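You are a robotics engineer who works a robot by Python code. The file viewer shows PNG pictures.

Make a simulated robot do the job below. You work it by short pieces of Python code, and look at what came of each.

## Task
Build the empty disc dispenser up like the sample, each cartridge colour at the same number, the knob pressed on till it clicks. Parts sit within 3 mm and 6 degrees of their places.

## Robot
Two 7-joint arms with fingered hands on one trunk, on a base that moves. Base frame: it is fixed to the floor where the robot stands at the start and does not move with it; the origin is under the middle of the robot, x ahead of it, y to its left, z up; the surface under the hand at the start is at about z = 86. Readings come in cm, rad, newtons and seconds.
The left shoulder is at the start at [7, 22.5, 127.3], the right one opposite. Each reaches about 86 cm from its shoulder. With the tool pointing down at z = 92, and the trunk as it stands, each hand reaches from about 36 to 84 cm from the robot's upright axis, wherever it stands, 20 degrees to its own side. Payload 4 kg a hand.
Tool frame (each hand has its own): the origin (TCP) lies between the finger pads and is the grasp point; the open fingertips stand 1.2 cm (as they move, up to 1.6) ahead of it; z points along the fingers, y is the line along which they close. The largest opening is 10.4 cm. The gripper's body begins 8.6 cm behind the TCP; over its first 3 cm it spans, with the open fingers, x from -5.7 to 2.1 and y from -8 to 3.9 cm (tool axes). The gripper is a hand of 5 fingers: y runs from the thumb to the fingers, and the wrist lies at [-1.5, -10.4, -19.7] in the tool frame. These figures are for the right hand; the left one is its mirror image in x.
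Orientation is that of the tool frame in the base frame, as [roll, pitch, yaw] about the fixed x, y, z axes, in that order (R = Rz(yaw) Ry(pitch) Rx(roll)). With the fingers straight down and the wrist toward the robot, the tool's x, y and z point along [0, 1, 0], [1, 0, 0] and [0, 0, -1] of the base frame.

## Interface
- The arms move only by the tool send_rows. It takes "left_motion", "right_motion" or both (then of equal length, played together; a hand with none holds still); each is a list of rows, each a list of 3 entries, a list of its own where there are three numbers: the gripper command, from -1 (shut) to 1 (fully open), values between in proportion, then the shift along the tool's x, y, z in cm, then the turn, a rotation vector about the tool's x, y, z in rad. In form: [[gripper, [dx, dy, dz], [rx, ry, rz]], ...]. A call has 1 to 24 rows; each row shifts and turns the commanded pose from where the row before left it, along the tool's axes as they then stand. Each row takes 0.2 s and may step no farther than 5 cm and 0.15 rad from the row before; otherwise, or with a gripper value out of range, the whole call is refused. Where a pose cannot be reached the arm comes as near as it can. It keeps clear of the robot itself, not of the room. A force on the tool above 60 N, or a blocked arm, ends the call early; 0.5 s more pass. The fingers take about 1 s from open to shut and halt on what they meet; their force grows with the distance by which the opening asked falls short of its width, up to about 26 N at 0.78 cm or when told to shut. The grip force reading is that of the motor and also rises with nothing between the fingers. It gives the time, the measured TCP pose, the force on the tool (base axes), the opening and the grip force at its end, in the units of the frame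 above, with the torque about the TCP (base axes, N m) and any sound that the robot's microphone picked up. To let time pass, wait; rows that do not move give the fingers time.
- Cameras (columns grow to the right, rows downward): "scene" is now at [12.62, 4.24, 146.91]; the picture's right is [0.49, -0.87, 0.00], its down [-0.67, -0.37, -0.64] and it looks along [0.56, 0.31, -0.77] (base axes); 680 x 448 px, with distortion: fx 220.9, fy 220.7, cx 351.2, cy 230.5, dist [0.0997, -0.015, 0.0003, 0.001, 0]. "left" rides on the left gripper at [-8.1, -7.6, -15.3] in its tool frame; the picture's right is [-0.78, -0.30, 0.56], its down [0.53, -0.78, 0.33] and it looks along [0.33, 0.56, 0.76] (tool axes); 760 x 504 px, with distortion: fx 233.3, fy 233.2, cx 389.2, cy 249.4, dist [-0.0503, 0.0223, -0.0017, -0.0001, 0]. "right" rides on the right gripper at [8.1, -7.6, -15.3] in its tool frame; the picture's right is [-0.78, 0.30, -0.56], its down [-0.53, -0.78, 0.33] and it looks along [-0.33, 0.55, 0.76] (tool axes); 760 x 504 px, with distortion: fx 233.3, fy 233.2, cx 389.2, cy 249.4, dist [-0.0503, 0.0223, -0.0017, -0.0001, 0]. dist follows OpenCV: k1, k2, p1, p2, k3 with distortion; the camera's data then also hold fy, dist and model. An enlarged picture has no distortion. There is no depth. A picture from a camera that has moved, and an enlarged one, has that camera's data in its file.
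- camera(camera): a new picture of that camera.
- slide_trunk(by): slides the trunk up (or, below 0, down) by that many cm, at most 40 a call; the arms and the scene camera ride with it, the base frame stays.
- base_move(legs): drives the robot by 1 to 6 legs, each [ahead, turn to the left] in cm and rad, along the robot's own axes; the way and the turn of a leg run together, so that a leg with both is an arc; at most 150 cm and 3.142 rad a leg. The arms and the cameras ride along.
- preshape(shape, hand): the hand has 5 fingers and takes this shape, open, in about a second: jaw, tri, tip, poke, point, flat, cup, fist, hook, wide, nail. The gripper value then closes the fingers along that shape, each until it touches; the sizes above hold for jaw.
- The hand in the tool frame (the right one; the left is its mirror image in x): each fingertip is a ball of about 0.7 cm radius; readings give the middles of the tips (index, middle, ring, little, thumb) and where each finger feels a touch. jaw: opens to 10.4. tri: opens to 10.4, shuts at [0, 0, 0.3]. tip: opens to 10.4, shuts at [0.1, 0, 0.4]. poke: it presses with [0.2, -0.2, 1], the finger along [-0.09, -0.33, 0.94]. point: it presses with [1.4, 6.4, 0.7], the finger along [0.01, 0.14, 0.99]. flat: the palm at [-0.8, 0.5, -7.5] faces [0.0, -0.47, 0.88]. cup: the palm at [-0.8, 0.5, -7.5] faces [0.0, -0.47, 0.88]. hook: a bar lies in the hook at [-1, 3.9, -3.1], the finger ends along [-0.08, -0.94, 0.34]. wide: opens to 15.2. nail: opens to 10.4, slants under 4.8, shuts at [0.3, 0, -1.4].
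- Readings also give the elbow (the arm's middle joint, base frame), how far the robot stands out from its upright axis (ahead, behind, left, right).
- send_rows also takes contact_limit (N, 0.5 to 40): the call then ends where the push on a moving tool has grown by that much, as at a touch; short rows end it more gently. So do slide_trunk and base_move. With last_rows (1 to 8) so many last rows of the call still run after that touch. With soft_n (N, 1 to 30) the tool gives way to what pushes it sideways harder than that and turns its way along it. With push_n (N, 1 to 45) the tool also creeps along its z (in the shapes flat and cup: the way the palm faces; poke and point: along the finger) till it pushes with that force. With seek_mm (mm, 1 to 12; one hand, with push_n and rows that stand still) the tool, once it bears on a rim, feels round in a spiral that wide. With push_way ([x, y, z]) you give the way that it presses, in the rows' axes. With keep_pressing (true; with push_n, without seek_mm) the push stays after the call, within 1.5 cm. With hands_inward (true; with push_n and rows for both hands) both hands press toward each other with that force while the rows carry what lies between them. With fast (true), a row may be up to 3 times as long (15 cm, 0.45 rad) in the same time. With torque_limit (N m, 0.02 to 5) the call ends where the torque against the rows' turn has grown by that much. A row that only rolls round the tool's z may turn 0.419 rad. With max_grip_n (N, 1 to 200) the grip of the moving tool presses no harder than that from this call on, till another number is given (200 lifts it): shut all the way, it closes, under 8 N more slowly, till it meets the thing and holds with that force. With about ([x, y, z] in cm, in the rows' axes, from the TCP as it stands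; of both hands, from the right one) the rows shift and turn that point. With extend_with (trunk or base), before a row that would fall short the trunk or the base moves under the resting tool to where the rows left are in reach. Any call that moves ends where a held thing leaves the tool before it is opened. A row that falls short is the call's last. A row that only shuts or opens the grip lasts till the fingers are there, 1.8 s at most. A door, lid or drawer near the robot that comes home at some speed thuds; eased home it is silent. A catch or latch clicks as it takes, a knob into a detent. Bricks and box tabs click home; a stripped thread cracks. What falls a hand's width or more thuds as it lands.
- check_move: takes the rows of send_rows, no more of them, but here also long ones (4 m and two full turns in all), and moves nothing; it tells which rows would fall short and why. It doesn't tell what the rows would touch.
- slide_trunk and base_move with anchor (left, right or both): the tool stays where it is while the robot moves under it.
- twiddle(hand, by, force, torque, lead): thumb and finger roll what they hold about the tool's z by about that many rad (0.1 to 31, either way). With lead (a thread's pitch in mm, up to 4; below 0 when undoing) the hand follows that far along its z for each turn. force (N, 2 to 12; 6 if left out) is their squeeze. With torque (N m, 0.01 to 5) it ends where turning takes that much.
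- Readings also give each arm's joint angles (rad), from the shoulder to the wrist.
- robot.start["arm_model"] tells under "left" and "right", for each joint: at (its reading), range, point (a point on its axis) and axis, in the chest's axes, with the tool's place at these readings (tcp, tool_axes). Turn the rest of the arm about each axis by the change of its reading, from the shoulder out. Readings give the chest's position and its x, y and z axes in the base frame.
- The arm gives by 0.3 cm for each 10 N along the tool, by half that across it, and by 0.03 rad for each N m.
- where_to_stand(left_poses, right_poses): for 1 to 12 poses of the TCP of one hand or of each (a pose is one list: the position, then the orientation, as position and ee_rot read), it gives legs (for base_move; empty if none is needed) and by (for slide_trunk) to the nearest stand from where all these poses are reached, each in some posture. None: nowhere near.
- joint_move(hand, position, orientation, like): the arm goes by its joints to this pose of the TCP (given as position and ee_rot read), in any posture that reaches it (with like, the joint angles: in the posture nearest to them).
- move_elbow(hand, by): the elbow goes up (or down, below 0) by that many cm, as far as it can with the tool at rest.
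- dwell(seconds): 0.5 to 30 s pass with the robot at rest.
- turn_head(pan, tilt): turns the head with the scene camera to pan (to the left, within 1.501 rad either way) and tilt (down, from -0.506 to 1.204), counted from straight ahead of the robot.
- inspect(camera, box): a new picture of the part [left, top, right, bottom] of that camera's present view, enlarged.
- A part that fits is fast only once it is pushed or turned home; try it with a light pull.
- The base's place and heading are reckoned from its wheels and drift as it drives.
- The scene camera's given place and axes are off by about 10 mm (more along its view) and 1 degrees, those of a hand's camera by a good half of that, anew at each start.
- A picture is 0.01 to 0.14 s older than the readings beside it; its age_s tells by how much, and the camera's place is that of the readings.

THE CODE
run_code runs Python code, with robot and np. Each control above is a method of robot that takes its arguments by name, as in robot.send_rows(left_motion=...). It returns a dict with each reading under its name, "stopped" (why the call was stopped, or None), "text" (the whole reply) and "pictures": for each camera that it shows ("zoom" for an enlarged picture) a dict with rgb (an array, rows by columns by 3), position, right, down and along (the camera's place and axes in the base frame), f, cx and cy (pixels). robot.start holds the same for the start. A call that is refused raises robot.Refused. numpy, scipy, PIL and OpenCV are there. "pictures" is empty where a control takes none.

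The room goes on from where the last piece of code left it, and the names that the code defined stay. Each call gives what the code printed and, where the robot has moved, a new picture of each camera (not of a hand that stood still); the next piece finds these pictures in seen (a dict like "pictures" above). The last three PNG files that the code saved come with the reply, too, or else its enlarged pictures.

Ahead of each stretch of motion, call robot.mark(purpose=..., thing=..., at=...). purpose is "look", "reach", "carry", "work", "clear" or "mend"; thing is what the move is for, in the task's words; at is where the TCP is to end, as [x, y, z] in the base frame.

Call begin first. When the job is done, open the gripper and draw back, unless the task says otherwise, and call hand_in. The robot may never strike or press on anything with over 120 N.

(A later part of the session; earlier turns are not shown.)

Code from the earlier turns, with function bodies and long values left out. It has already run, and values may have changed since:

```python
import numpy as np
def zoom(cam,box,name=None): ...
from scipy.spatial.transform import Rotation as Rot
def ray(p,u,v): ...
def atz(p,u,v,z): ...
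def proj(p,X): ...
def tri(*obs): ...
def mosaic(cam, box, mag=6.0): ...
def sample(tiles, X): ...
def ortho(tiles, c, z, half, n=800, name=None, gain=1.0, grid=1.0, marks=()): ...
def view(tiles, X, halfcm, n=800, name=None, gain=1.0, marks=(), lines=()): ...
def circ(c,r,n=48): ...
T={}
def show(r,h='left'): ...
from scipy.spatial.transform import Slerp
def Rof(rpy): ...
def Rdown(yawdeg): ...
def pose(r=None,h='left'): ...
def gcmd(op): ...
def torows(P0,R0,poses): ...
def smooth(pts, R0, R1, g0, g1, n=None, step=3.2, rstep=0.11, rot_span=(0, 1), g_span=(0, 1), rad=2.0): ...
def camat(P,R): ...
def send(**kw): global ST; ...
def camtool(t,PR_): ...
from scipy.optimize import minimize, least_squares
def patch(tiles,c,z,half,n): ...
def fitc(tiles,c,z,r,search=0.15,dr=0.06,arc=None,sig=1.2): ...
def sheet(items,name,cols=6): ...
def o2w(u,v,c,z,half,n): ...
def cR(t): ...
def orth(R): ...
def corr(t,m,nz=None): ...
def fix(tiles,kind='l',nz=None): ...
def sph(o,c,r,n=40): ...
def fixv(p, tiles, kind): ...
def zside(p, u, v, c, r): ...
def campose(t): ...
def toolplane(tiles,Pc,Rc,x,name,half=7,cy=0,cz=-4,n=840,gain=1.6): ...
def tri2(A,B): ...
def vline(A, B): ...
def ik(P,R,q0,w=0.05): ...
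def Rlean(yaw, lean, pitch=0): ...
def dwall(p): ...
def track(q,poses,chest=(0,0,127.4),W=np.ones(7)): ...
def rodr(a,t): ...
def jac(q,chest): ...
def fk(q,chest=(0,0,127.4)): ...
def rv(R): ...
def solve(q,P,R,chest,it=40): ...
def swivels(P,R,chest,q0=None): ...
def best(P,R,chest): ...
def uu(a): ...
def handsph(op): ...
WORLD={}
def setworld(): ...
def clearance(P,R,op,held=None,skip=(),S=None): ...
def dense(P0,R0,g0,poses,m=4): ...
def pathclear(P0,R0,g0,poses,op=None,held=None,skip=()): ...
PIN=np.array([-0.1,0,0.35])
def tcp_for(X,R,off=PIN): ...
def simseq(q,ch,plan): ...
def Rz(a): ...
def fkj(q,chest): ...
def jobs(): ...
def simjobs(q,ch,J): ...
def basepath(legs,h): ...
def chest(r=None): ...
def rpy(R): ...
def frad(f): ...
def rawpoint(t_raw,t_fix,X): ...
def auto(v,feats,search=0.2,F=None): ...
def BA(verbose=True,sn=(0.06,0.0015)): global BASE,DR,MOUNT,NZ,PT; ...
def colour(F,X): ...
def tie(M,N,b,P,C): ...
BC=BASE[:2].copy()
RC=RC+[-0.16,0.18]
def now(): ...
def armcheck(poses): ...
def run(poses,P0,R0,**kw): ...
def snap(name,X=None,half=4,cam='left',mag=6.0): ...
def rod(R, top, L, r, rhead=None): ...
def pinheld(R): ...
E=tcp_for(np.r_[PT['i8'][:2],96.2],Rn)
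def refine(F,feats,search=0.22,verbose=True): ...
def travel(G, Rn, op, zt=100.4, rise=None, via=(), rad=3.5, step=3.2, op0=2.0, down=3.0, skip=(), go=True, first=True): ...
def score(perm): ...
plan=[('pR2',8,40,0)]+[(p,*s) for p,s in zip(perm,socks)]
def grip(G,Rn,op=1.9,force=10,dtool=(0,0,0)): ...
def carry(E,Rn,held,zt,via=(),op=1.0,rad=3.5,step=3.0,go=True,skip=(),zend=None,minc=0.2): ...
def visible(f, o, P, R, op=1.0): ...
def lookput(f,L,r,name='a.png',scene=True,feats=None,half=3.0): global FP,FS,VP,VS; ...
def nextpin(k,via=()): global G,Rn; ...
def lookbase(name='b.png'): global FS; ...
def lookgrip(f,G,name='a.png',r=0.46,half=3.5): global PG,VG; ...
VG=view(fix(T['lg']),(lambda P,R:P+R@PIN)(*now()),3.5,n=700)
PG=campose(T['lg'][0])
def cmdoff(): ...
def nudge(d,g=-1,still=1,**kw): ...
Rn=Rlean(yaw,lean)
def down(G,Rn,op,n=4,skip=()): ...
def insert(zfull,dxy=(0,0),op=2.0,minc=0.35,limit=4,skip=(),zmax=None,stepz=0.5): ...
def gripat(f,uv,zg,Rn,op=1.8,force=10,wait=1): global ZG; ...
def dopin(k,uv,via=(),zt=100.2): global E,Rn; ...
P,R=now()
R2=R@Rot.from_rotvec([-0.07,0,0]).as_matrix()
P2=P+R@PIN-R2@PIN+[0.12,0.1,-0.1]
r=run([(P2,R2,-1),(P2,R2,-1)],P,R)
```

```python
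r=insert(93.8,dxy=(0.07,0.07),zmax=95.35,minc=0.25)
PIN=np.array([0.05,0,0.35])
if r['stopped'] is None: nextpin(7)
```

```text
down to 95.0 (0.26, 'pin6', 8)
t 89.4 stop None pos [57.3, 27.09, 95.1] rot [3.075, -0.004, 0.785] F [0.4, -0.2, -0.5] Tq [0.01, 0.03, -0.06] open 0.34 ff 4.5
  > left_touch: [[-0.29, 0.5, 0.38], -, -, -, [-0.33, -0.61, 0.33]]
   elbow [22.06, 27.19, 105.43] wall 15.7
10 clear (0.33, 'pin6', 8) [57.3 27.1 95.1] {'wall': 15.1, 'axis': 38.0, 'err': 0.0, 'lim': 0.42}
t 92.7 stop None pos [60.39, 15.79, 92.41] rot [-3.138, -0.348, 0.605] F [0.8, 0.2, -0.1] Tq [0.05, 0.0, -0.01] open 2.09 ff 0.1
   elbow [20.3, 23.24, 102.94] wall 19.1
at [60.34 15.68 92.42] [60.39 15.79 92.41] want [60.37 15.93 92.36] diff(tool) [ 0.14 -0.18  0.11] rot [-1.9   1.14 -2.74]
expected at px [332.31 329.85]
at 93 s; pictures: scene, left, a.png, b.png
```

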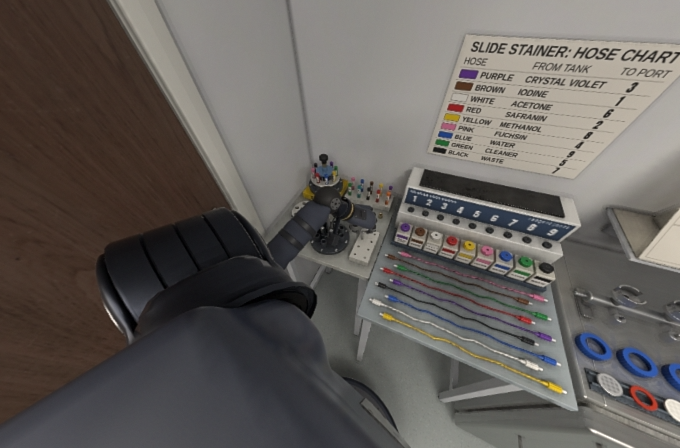

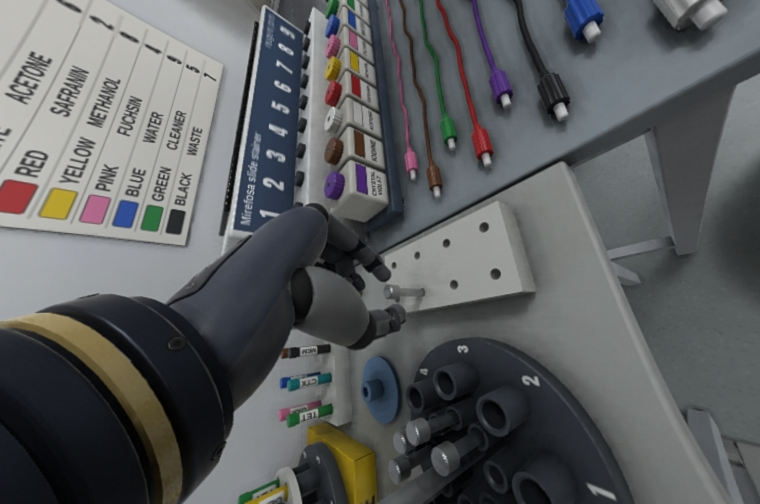

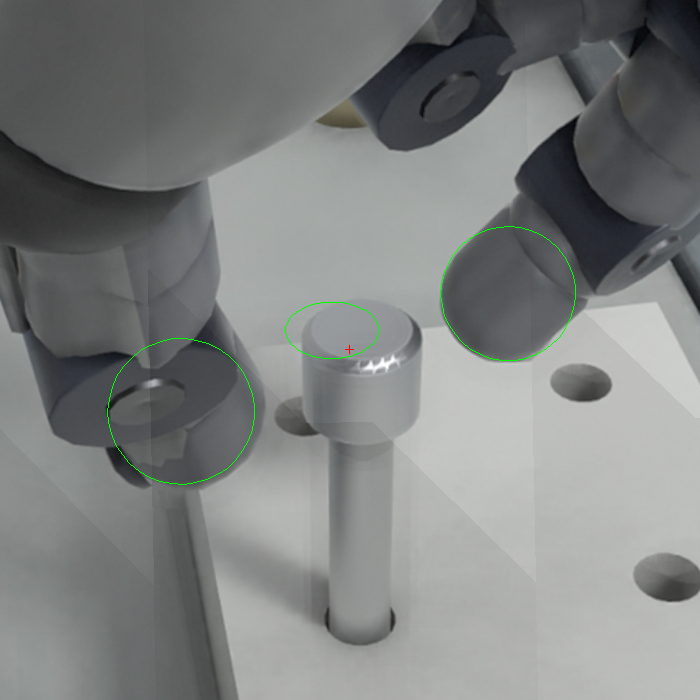

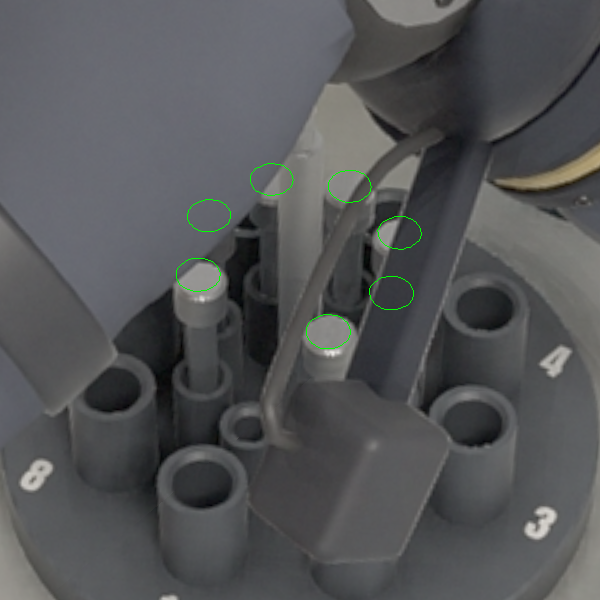

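```python
dopin(7,(363,329),via=[(52.6,22.5,100.4)],zt=100.4)
```

```text
11 clear (0.53, 'pin2', 46) [52.5 24.7 99.9] {'wall': 14.1, 'axis': 38.3, 'err': 0.0, 'lim': 0.35}
seen offset [ 0.03 -0.25  0.  ] step [0.03 0.04 0.06]
t 94.5 stop None pos [60.53, 16.06, 92.51] rot [-3.14, -0.346, 0.61] F [1.2, -0.6, 0.7] Tq [-0.02, 0.0, 0.02] open 0.61 ff 9.8
  > left_touch: [[-0.24, 0.39, 0.4], -, -, -, [-0.2, -0.84, 0.22]]
   tips [-0.07, 0.82, 0.43] [0.07, -1.2, 0.29]
   pinch height 92.09
11 clear (0.55, 'pin2', 46) [ 52.5  24.7 100. ] {'wall': 14.0, 'axis': 38.4, 'err': 0.0, 'lim': 0.35}
t 97.1 stop None pos [52.29, 25.81, 96.6] rot [3.141, -0.352, 0.613] F [0.0, 0.1, -0.5] Tq [-0.01, -0.01, 0.03] open 0.52 ff 10.0
  > left_touch: [[-0.15, 0.51, 0.47], -, -, -, [-0.16, -0.68, 0.22]]
   elbow [13.22, 25.61, 104.72] wall 15.0
cam shift [-0.    0.27 -0.02] {'o1': 0.21, 'o2': 0.01, 'o3': 0.0, 'o6': 0.03, 'o7': 0.15, 'o8': 0.17}
tcp by picture [52.23 25.89 96.53] now [52.25 25.7  96.57]
tip z 90.53 px/cm 120.0 right [ 0.06 -1.    0.  ]
at 97 s; pictures: scene, left, a.png, b.png
```

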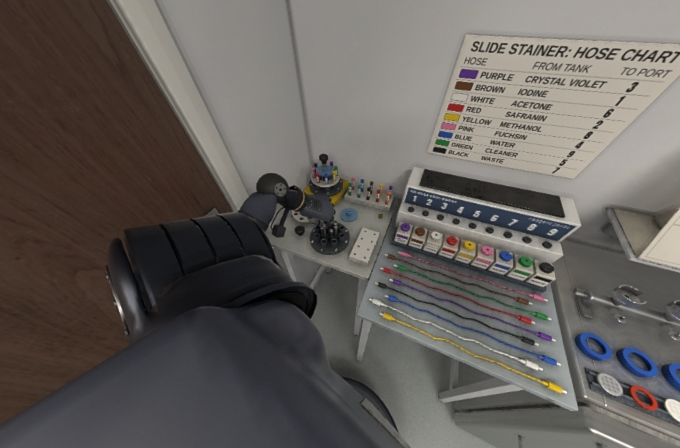

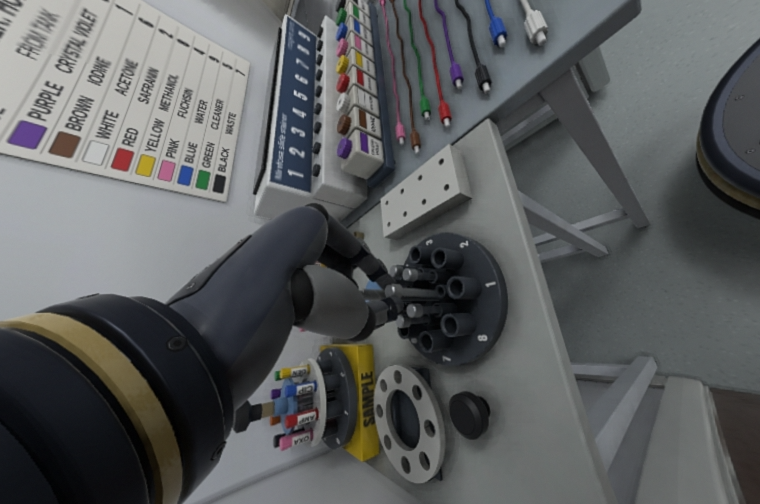

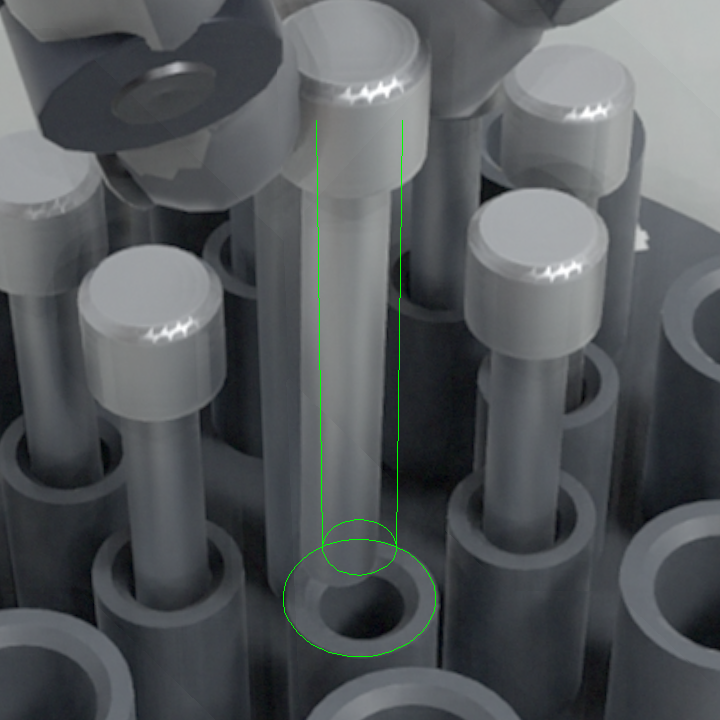

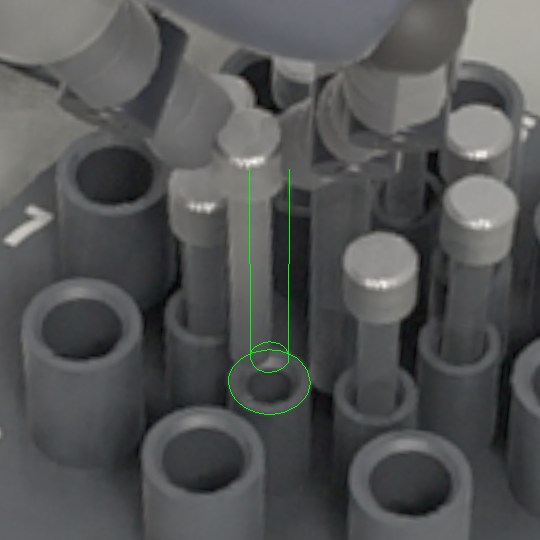

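```python
r=insert(93.8,dxy=(0.21,-0.17),zmax=95.35,minc=0.27)
if r['stopped'] is None:
    Rn=Rlean(58,0); robot.mark(purpose='reach',thing='ring',at=[*RC,87.6])
    P,R=now(); g=gcmd(2.0)
    ps=[(P,R,g)]+smooth([P,np.r_[P[:2],101.5],(55.5,33,103)],R,Rn,g,gcmd(9),rad=4,rot_span=(0.25,1),g_span=(0.4,1),n=22,step=3)
    c=pathclear(P,R,g,ps); a=armcheck(ps); print(c,a, max(np.linalg.norm(x[2]) for x in torows(P,R,ps)))
    WORLD['pin1']=(*PT['i1'][:2],0.6,86,93.62)
```

```text
down to 95.0 (0.3, 'pin2', 0)
t 98.8 stop None pos [52.42, 25.62, 95.03] rot [3.139, -0.352, 0.614] F [0.6, 0.0, 0.7] Tq [0.01, 0.01, 0.0] open 0.51 ff 10.0
  > left_touch: [[-0.25, 0.47, 0.36], -, -, -, [-0.26, -0.64, 0.13]]
   elbow [12.98, 25.35, 104.56] wall 15.2
(0.33, 'pin2', 0, (np.float64(52.4), np.float64(25.6), np.float64(95.0))) {'wall': 14.5, 'axis': 33.6, 'err': 0.01, 'lim': 0.19} 0.15644970921097134
at 99 s; pictures: scene, left
```

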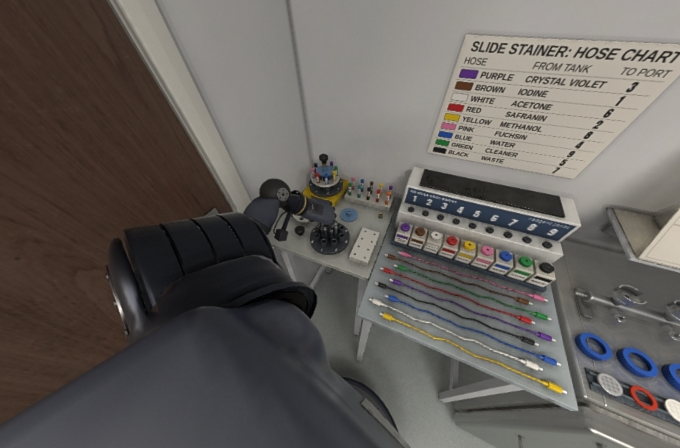

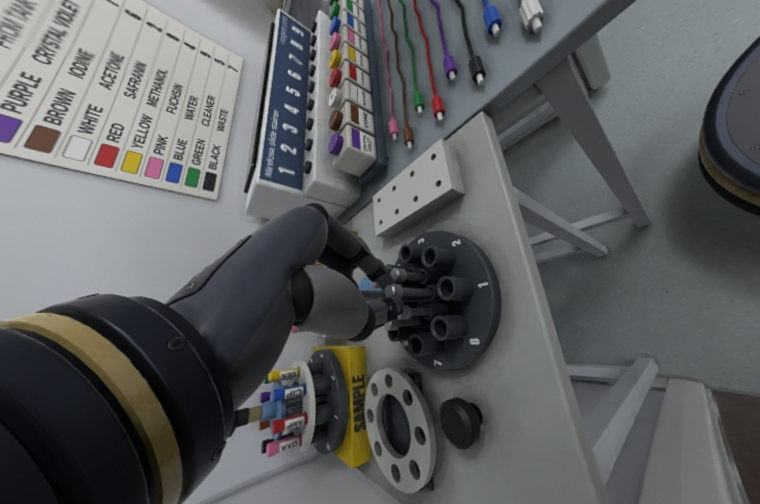

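```python
WORLD.pop('pin1')
P,R=now(); g=gcmd(2.0); sl=Slerp([0,1],Rot.from_matrix([R,Rn])); tgt=np.array([55.5,33,103])
ps=[(P,R,g),(P+[0,0,1.2],R,g),(P+[0,0,3.0],R,g),(P+[0,0,4.8],sl(0.01).as_matrix(),g)]
A=P+[0,0,4.8]; w=np.r_[0.5,0.8,np.ones(13),0.7,0.35]; cs=np.cumsum(w)/w.sum()
for t in cs: ps.append((np.r_[A[:2]+(tgt[:2]-A[:2])*t,A[2]+(tgt[2]-A[2])*(1-(1-t)**4)],sl(0.01+0.99*t).as_matrix(),g+(gcmd(10.4)-g)*t))
c=pathclear(P,R,g,ps); a=armcheck(ps); print(len(ps),c,a, max(np.linalg.norm(x[2]) for x in torows(P,R,ps)))
assert c[0]>0.2 and a['wall']>11
run(ps,P,R); WORLD['pin1']=(*PT['i1'][:2],0.6,86,93.62)
r=robot.preshape(shape='wide',hand='left'); ST=r; show(r); print(r['left_fingertips'])
lookbase()
F=snap('lr',np.r_[56,33,90],14,mag=4); view(F,np.r_[BC,92],7,name='a.png',gain=1.5,lines=[circ((v[0],v[1],v[4]),0.5) for k,v in WORLD.items() if k[:3]=='pin']);
```

```text
21 (0.33, 'pin2', 0, (np.float64(52.4), np.float64(25.6), np.float64(95.0))) {'wall': 14.1, 'axis': 34.8, 'err': 0.01, 'lim': 0.18} 0.12831317081072519
t 104.3 stop None pos [55.67, 33.07, 102.88] rot [3.141, -0.004, 2.588] F [0.4, -0.4, -1.0] Tq [0.02, -0.02, -0.01] open 9.93 ff 0.0
   elbow [27.97, 16.58, 101.72] wall 27.5
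t 105.2 stop None pos [55.65, 33.06, 102.88] rot [3.14, -0.003, 2.585] F [-0.1, -0.7, 1.1] Tq [-0.03, -0.01, 0.0] open 15.05 ff 0.1
[[-0.54, 8.12, -1.41], [1.15, 7.64, -0.97], [2.96, 7.29, -1.15], [4.64, 6.9, -2.87], [-0.24, -8.26, -1.49]]
at 105 s; pictures: scene, left, b.png, a.png
```

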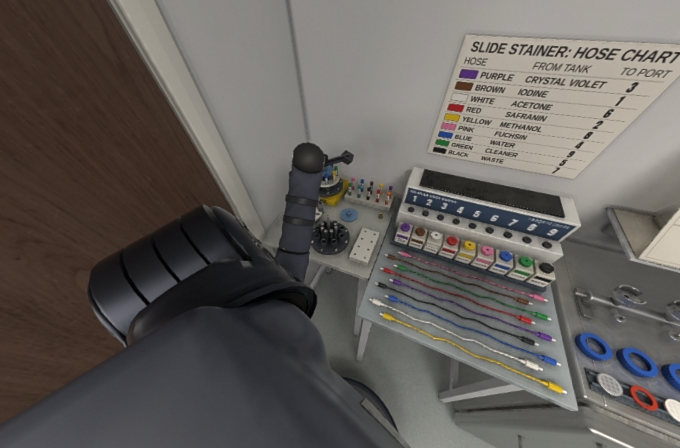

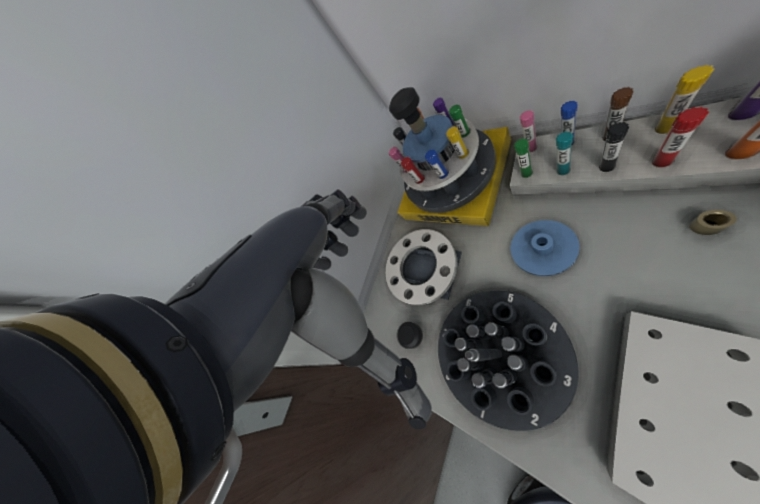

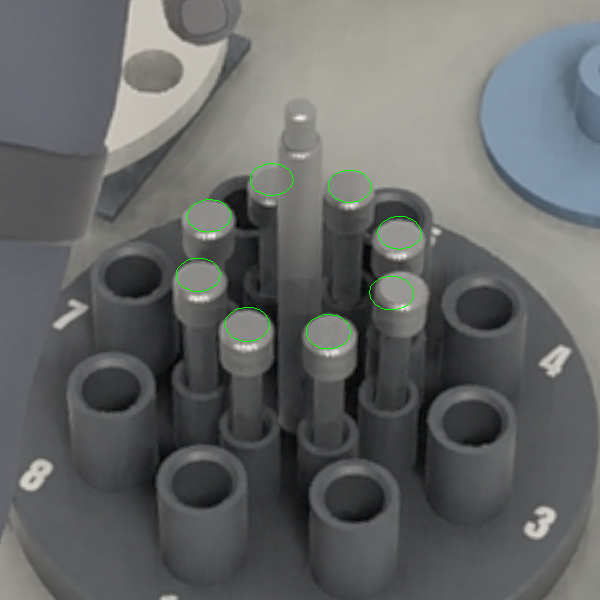

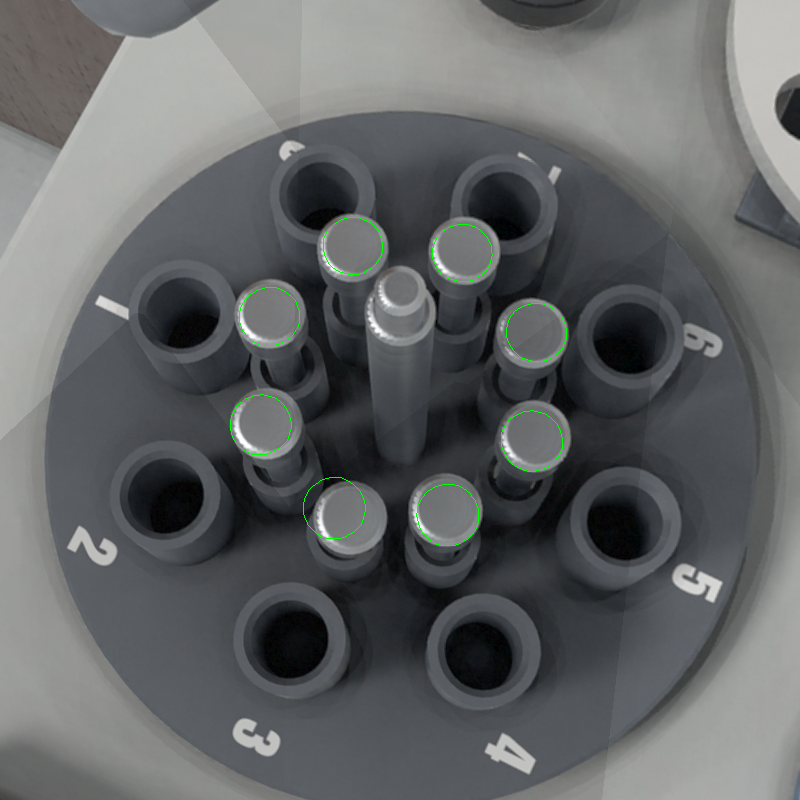

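```python
def gw(op): return float(2*op/15.2-1)
def widesph(op):
    h=op/2+0.7; z=-1.4+(15.1-op)*0.36; S=[]
    for x,dy,dz in [(-0.55,0,0),(1.15,-0.3,0.3),(2.95,-0.5,0),(4.6,-0.9,-1.6)]:
        S+=[(x,h+dy,z+dz,0.75),(x,h+dy,z+dz-1.7,0.9),(x,h+dy-0.6,z+dz-3.7,1.0),(x,3.7,-7.3,1.3)]
    S+=[(-0.2,-h,z,0.8),(-0.2,-h-0.2,z-2.1,1.05),(-0.2,-h+0.8,z-5,1.5),(0,-4.5,-8,2.2),(-0.3,1,-9.5,2.0),(1.8,1,-9.5,2),(3.8,0.5,-9.5,2),(0,-3,-11,2.4),(1.5,-6,-14,3.6),(1.5,-10.4,-19.7,4.8),(-8.1,-7.8,-15.8,3.0)]
    return np.array(S)
# ring as seen now
F=fix(T['lr']); RHs=[]
for j in range(8):
    X,r_,I=fitc(F,np.r_[RC+4.6*uu(14.8+45*j),87.93],87.93,0.8,search=0.2,dr=0); RHs.append(X[:2]-4.6*uu(14.8+45*j))
print(np.array(RHs),RC); RCs=np.median(RHs,0)
Rn=Rlean(58,0); P,R=now(); G=tcp_for(np.r_[RCs,89.6],Rn,np.array([0.1,-0.05,-0.6]))
ps=smooth([P,np.r_[G[:2],98.5],G],R,Rn,1,gw(13.5),rad=5,g_span=(0,0.5))
print(len(ps),min(clearance(p,R_,0,S=widesph((g+1)*7.6)) for p,R_,g in dense(P,R,1,ps)),armcheck(ps),clearance(G-[0,0,2],Rn,0,S=widesph(13.5),skip=['ring']))
r=run(ps,P,R); print(r['left_fingertips'])
F=snap('lr',np.r_[RC,88],10,mag=4); P,R=campose(T['lr'][0]); tips=[P+R@np.array(t) for t in ST['left_fingertips']]; o=F[0]['position']
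view(F,np.r_[RC,88],10,name='a.png',gain=1.3,n=900,lines=[circ(np.r_[RCs,87.93],6.0),circ(np.r_[RCs,87.93],3.17)]+[sph(o,t,0.7) for t in tips]);
print(P,pose()[0],G)
```

```text
[[58.9  41.5 ]
 [58.91 41.5 ]
 [58.92 41.5 ]
 [58.93 41.49]
 [58.94 41.49]
 [58.94 41.5 ]
 [58.94 41.51]
 [58.92 41.52]] [59.06 41.47]
8 (1.2, 'ring', 4) {'wall': 25.4, 'axis': 35.8, 'err': 0.0, 'lim': 0.23} (0.77, 'table', 4)
t 107.3 stop None pos [59.07, 41.75, 89.17] rot [-3.138, 0.003, 2.585] F [-0.8, -0.3, -0.1] Tq [0.0, 0.02, -0.01] open 13.46 ff 0.1
   elbow [26.37, 17.56, 101.38] wall 26.1
[[-0.59, 7.29, -0.68], [1.14, 7.4, -0.56], [2.67, 7.58, -1.03], [4.43, 7.15, -3.12], [0.13, -7.3, -0.67]]
[59.   41.68 89.04] [59.07 41.75 89.17] [59.04 41.49 89.  ]
at 107 s; pictures: scene, left, a.png
```

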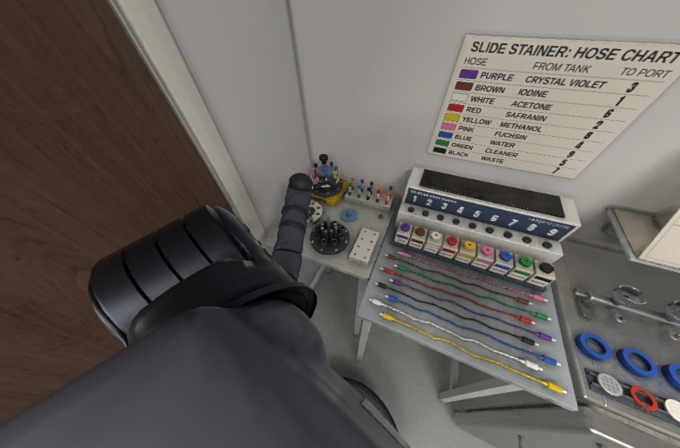

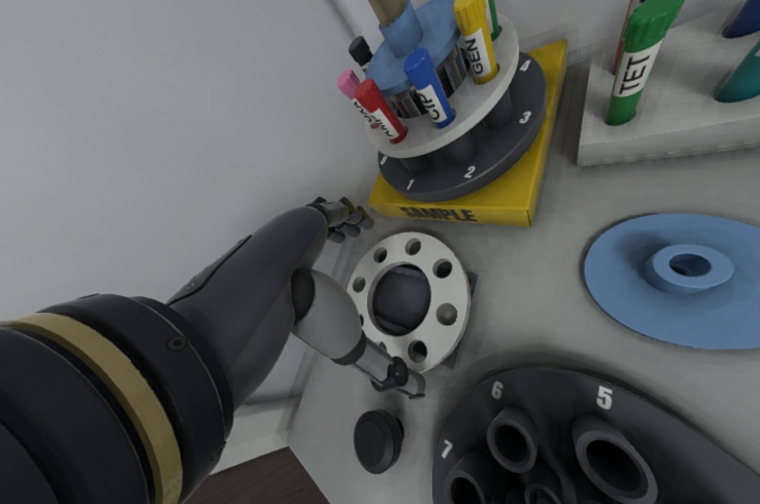

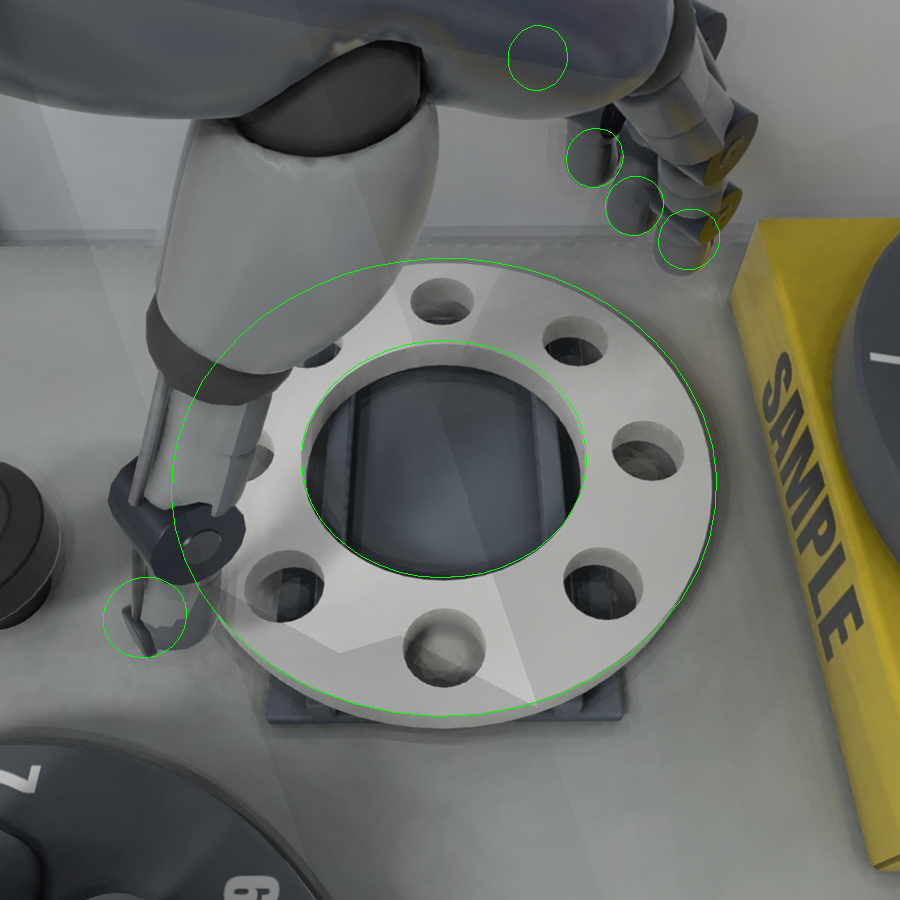

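```python
P,R=now(); G=np.array([59.06,41.45,87.45]); P[:2]=PG_xy=campose(T['lr'][0])[0][:2]
ps=[(np.r_[G[:2],88.6],Rn,gw(13.5)),(np.r_[G[:2],87.9],Rn,gw(13.4)),(G,Rn,gw(13.2))]
r=run(ps,P,R,contact_limit=5)
if r['stopped'] is None:
    print(now()[0],r['left_fingertips'])
    r=send(left_motion=[[gw(12.3),[0,0,0],[0,0,0]],[gw(11.2),[0,0,0],[0,0,0]],[gw(11.2),[0,0,0],[0,0,0]]],max_grip_n=14); print(r['left_fingertips'])
F=snap('lr',np.r_[RC,88],10,mag=4); P,R=campose(T['lr'][0]); tips=[P+R@np.array(t) for t in ST['left_fingertips']]; o=F[0]['position']
view(F,np.r_[RC,88],10,name='a.png',gain=1.3,n=900,lines=[circ(np.r_[RCs,87.93],6.0),circ(np.r_[RCs,87.93],3.17)]+[sph(o,t,0.7) for t in tips]);
print(P,pose()[0],G)
```

```text
t 108.5 stop None pos [59.04, 41.25, 87.74] rot [3.139, -0.004, 2.581] F [-1.0, 0.6, 0.4] Tq [0.03, -0.02, -0.01] open 13.37 ff 0.1
   elbow [26.28, 16.83, 101.47] wall 26.8
[59.06 41.25 87.69] [[-0.62, 7.11, -0.65], [1.13, 7.37, -0.48], [2.72, 7.39, -0.9], [4.38, 7.07, -3.04], [0.06, -6.9, -0.42]]
t 110.8 stop None pos [59.1, 41.31, 87.63] rot [3.137, -0.002, 2.581] F [0.1, 0.6, 3.5] Tq [-0.06, 0.03, 0.04] open 11.43 ff 8.6
  > left_touch: [[-0.49, 5.97, -0.21], [1.1, 5.99, 0.12], [2.66, 5.61, -0.12], -, [-0.11, -5.76, -0.24]]
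[[-0.59, 6.51, -0.1], [1.03, 6.52, 0.13], [2.71, 6.13, 0.01], [4.26, 5.87, -1.99], [0.04, -6.23, 0.03]]
[59.15 41.29 87.74] [59.1  41.31 87.63] [59.06 41.45 87.45]
at 111 s; pictures: scene, left, a.png
```

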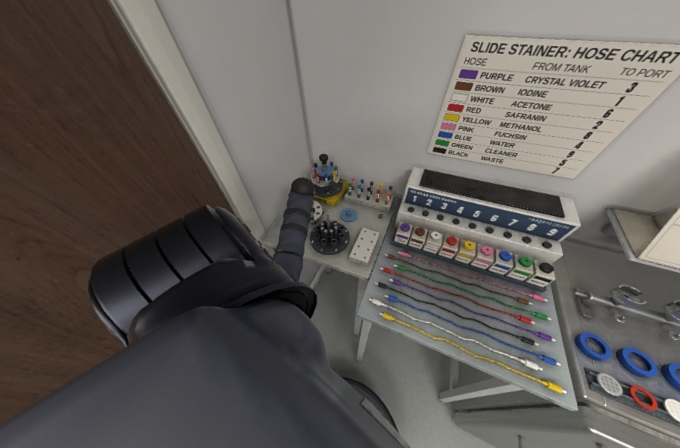

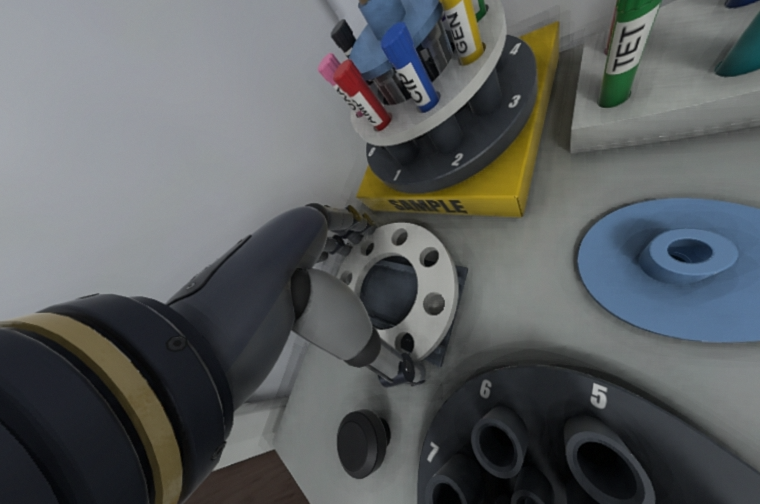

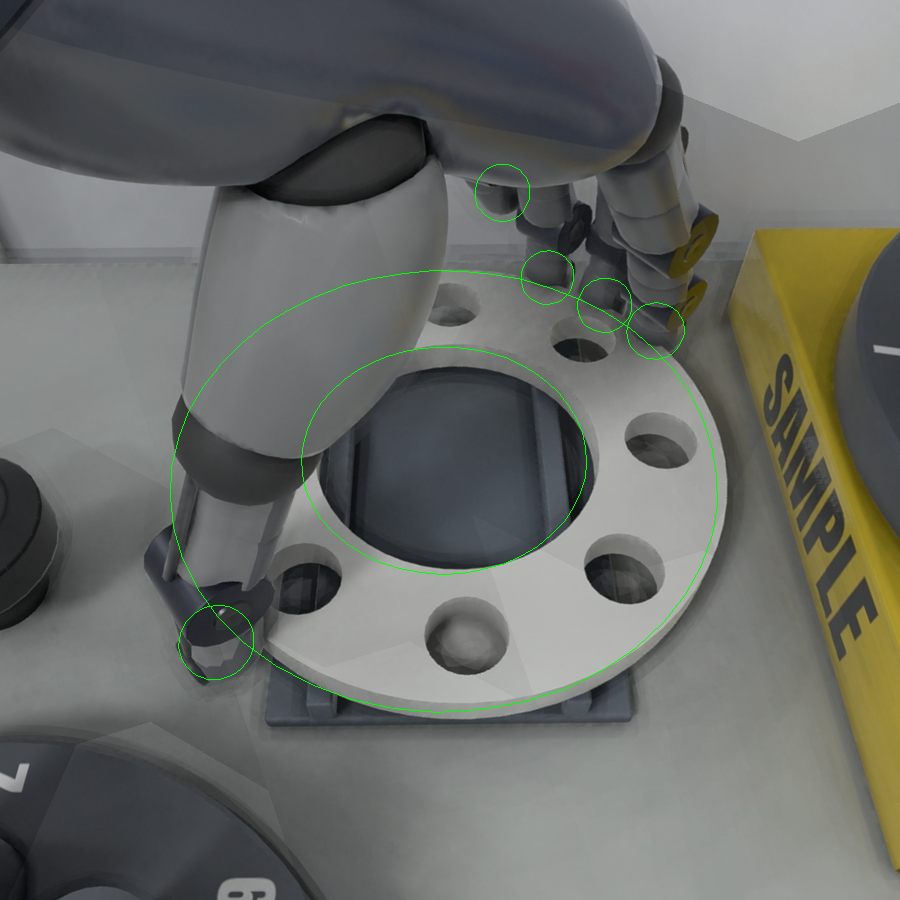

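```python
robot.mark(purpose='carry',thing='ring',at=[*BC,90.5])
P,R=now(); g=gw(11.1)
r=run([(P+[0,0,0.4],R,g),(P+[0,0,1.1],R,g),(P+[0,0,2.0],R,g)],P,R); print(r['left_fingertips'])
def ringpose(name='a.png',guess=None,use=range(8),tiles=None,search=0.3):
    # pose of the ring in the camera's own frame from its holes
    F=tiles; o=F[0]['position']; c,az,z=guess; obs=[]; items=[]
    for j in use:
        X,r_,I=fitc(F,np.r_[c+4.6*uu(az+45*j),z],z,0.8,search=search,dr=0); d=X-o; obs.append((j,d/np.linalg.norm(d))); items.append((str(j),I))
    def pts(x,j): return x[:3]+Rot.from_rotvec([x[4],x[5],0]).apply(np.r_[4.6*uu(np.degrees(x[3])+45*j),0])
    fn=lambda x:np.r_[np.concatenate([np.cross(d,pts(x,j)-o)/0.015 for j,d in obs]),x[4:6]/0.05]
    s=least_squares(fn,np.r_[c,z,np.radians(az),0,0],loss='soft_l1'); x=s.x
    print('ring centre',x[:3],'az',np.degrees(x[3]).round(2),'tilt',np.degrees(x[4:]),'res',[round(float(np.linalg.norm(np.cross(d,pts(x,j)-o))),2) for j,d in obs])
    sheet(items,name,cols=len(items)); return x
F=snap('lr',np.r_[RC,90],10,mag=4); P,R=campose(T['lr'][0]); o=F[0]['position']
view(F,np.r_[RC,90],10,name='a.png',gain=1.3,n=900)
x=ringpose('b.png',(P[:2]+[0.05,0.35],17,P[2]+0.15),use=[0,1,5,6,7],tiles=F); print(P,'in tool',R.T@(x[:3]-P))
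```

```text
t 111.9 stop None pos [59.08, 41.26, 89.46] rot [3.139, -0.004, 2.581] F [-0.7, -0.1, -0.9] Tq [-0.02, 0.01, 0.0] open 11.42 ff 11.2
  > left_touch: [[-0.47, 5.97, -0.17], [0.97, 6.03, 0.09], [2.62, 5.59, -0.23], -, [-0.02, -5.73, -0.17]]
   elbow [26.78, 17.4, 101.88] wall 26.4
[[-0.59, 6.51, -0.1], [1.03, 6.52, 0.13], [2.72, 6.08, -0.06], [4.26, 5.87, -1.99], [0.1, -6.25, 0.01]]
ring centre [59.09 41.76 89.52] az 15.75 tilt [0.88 1.01] res [0.0, 0.0, 0.0, 0.01, 0.0]
[59.11 41.36 89.41] in tool [ 0.22  0.33 -0.11]
at 112 s; pictures: scene, left, a.png, b.png
```

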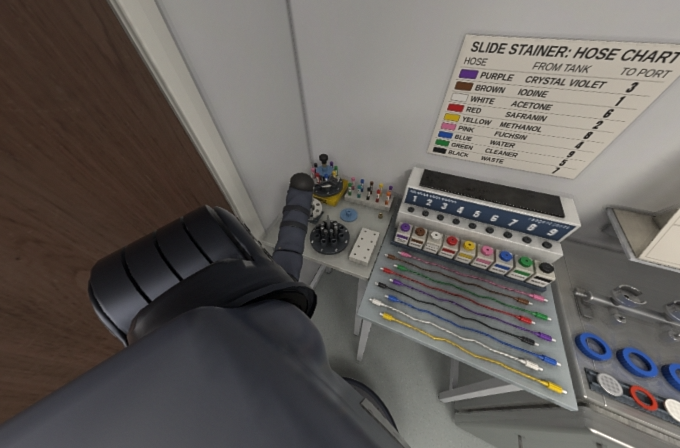

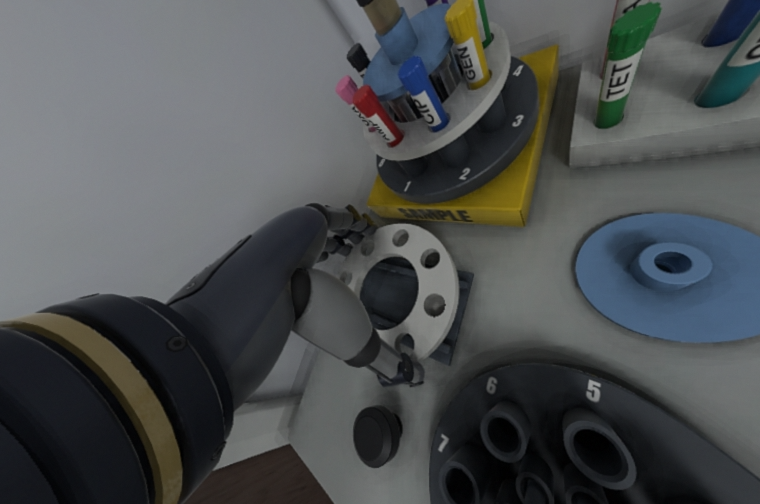

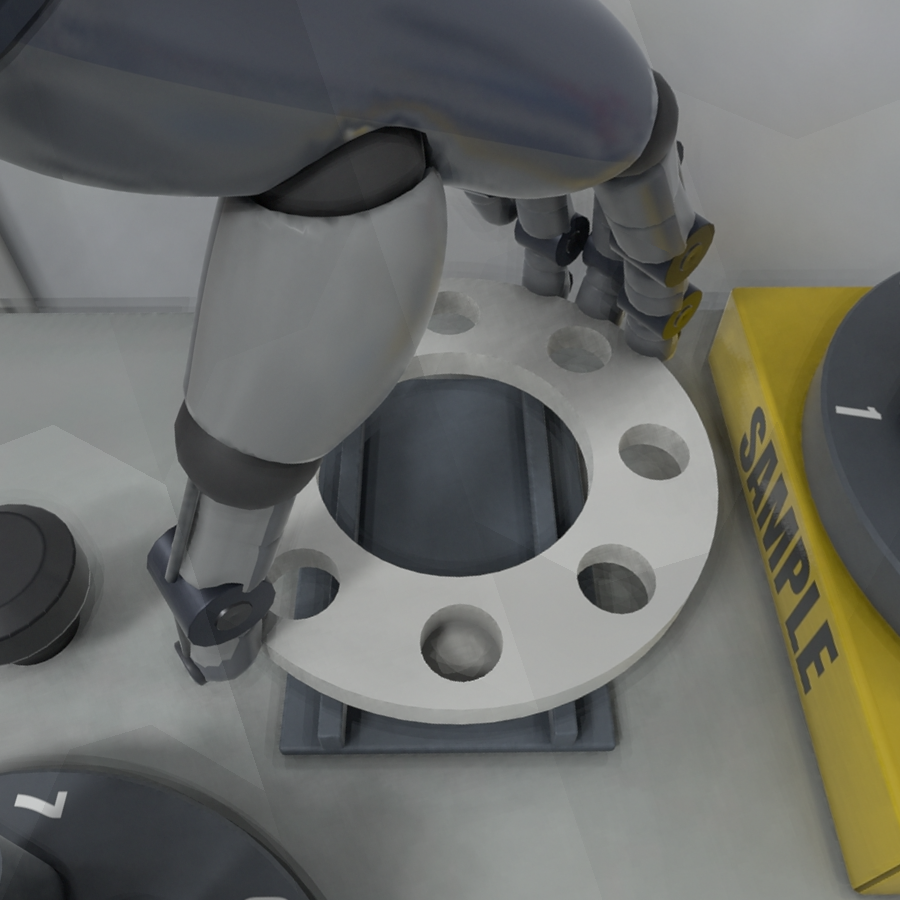

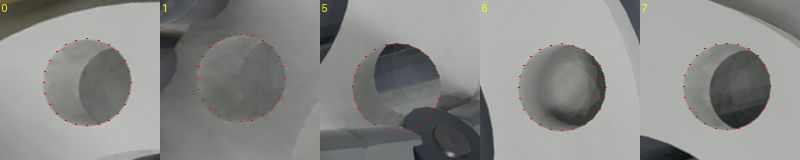

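```python
P,R=campose(T['lr'][0]); RT=R.T@(x[:3]-P); Rring=Rot.from_rotvec([x[4],x[5],0]).as_matrix()@Rz(x[3]); RRT=R.T@Rring
AZ=np.degrees(BASE[3])-180
Rn=Rz(np.radians(AZ))@RRT.T; E=np.r_[BC,95.2]-Rn@RT
P,R=now(); g=gw(11.1)
ps=smooth([P,np.r_[P[:2]+[-0.3,-0.8],100.6],np.r_[E[:2],100.6],E],R,Rn,g,g,rad=3.0,step=2.6)
held=np.array([np.r_[RT[:2]+rr*uu(a),0.27,0.42] for a in range(0,360,8) for rr in (3.6,4.6,5.6)])
print(len(ps),min(clearance(p,R_,0,held=held,S=widesph(11.5),skip=['ring']) for p,R_,_ in dense(P,R,g,ps)),armcheck(ps)); print(np.array([p for p,_,_ in ps]))
```

```text
15 (0.83, 'pin8', 27) {'wall': 25.6, 'axis': 26.8, 'err': 0.0, 'lim': 0.23}
[[ 59.07  41.25  90.44]
 [ 59.03  41.15  91.87]
 [ 58.98  41.02  93.65]
 [ 58.93  40.87  95.7 ]
 [ 58.86  40.69  97.98]
 [ 58.54  39.59 100.06]
 [ 57.89  37.25 100.6 ]
 [ 57.2   34.77 100.6 ]
 [ 56.52  32.32 100.6 ]
 [ 55.87  29.97 100.6 ]
 [ 55.26  27.77 100.48]
 [ 54.83  26.24  99.28]
 [ 54.75  25.95  97.55]
 [ 54.75  25.95  96.12]
 [ 54.75  25.95  95.1 ]]
at 112 s; pictures: none, as the robot has not moved
```

```python
r=run(ps,P,R); del WORLD['ring']
def ringlook(feats):
    global FP,xr
    F=snap('lr',np.r_[BC,92],10,mag=5); FP,sh=refine(F,feats); P,R=campose(T['lr'][0]); P=P+sh
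    c=P+R@RT; az=np.degrees(np.arctan2(*(R@RRT)[[1,0],0])); print('tcp',P,'pred',c,az)
    xr=ringpose('b.png',(c[:2],az,c[2]),use=[0,1,5,6,7],tiles=FP,search=0.15); print('off',xr[:2]-BC,'turn',np.degrees(xr[3])-AZ,'in tool',R.T@(xr[:3]-P))
    view(FP,np.r_[BC,c[2]-1.5],8,name='a.png',gain=1.5,n=900,lines=[circ(np.r_[BC,xr[2]],3.17)]+[circ(PT[f],1.02) for f in feats])
ringlook(['o2','o3','o4','o1'])
FS=snap('sp',np.r_[BC,92],10,'scene'); view(FS,np.r_[BC,94],9,name='c.png',gain=1.5,n=700,lines=[circ(np.r_[BC,xr[2]],3.17),circ(np.r_[BC,xr[2]],6.0)]);
```

```text
t 116.1 stop None pos [54.65, 26.03, 95.45] rot [3.141, 0.022, 2.565] F [-0.3, 0.0, -0.1] Tq [0.02, -0.01, 0.0] open 11.52 ff 13.6
  > left_touch: [[-0.49, 5.96, -0.2], [0.99, 5.99, 0.1], [2.54, 5.62, -0.07], -, [-0.06, -5.68, -0.22]]
   elbow [20.44, 15.02, 99.91] wall 27.1
cam shift [ 0.1  -0.37  0.58] {'o2': 0.03, 'o3': 0.01, 'o4': 0.08, 'o1': 0.1}
tcp [54.83 25.55 95.85] pred [54.81 25.95 95.95] 14.9573505157181
ring centre [54.85 25.91 95.98] az 15.41 tilt [-0.31 -0.35] res [0.0, 0.0, 0.0, 0.0, 0.0]
off [ 0.11 -0.44] turn 0.6070161541828156 in tool [ 0.18  0.32 -0.13]
at 116 s; pictures: scene, left, b.png, a.png, c.png
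```

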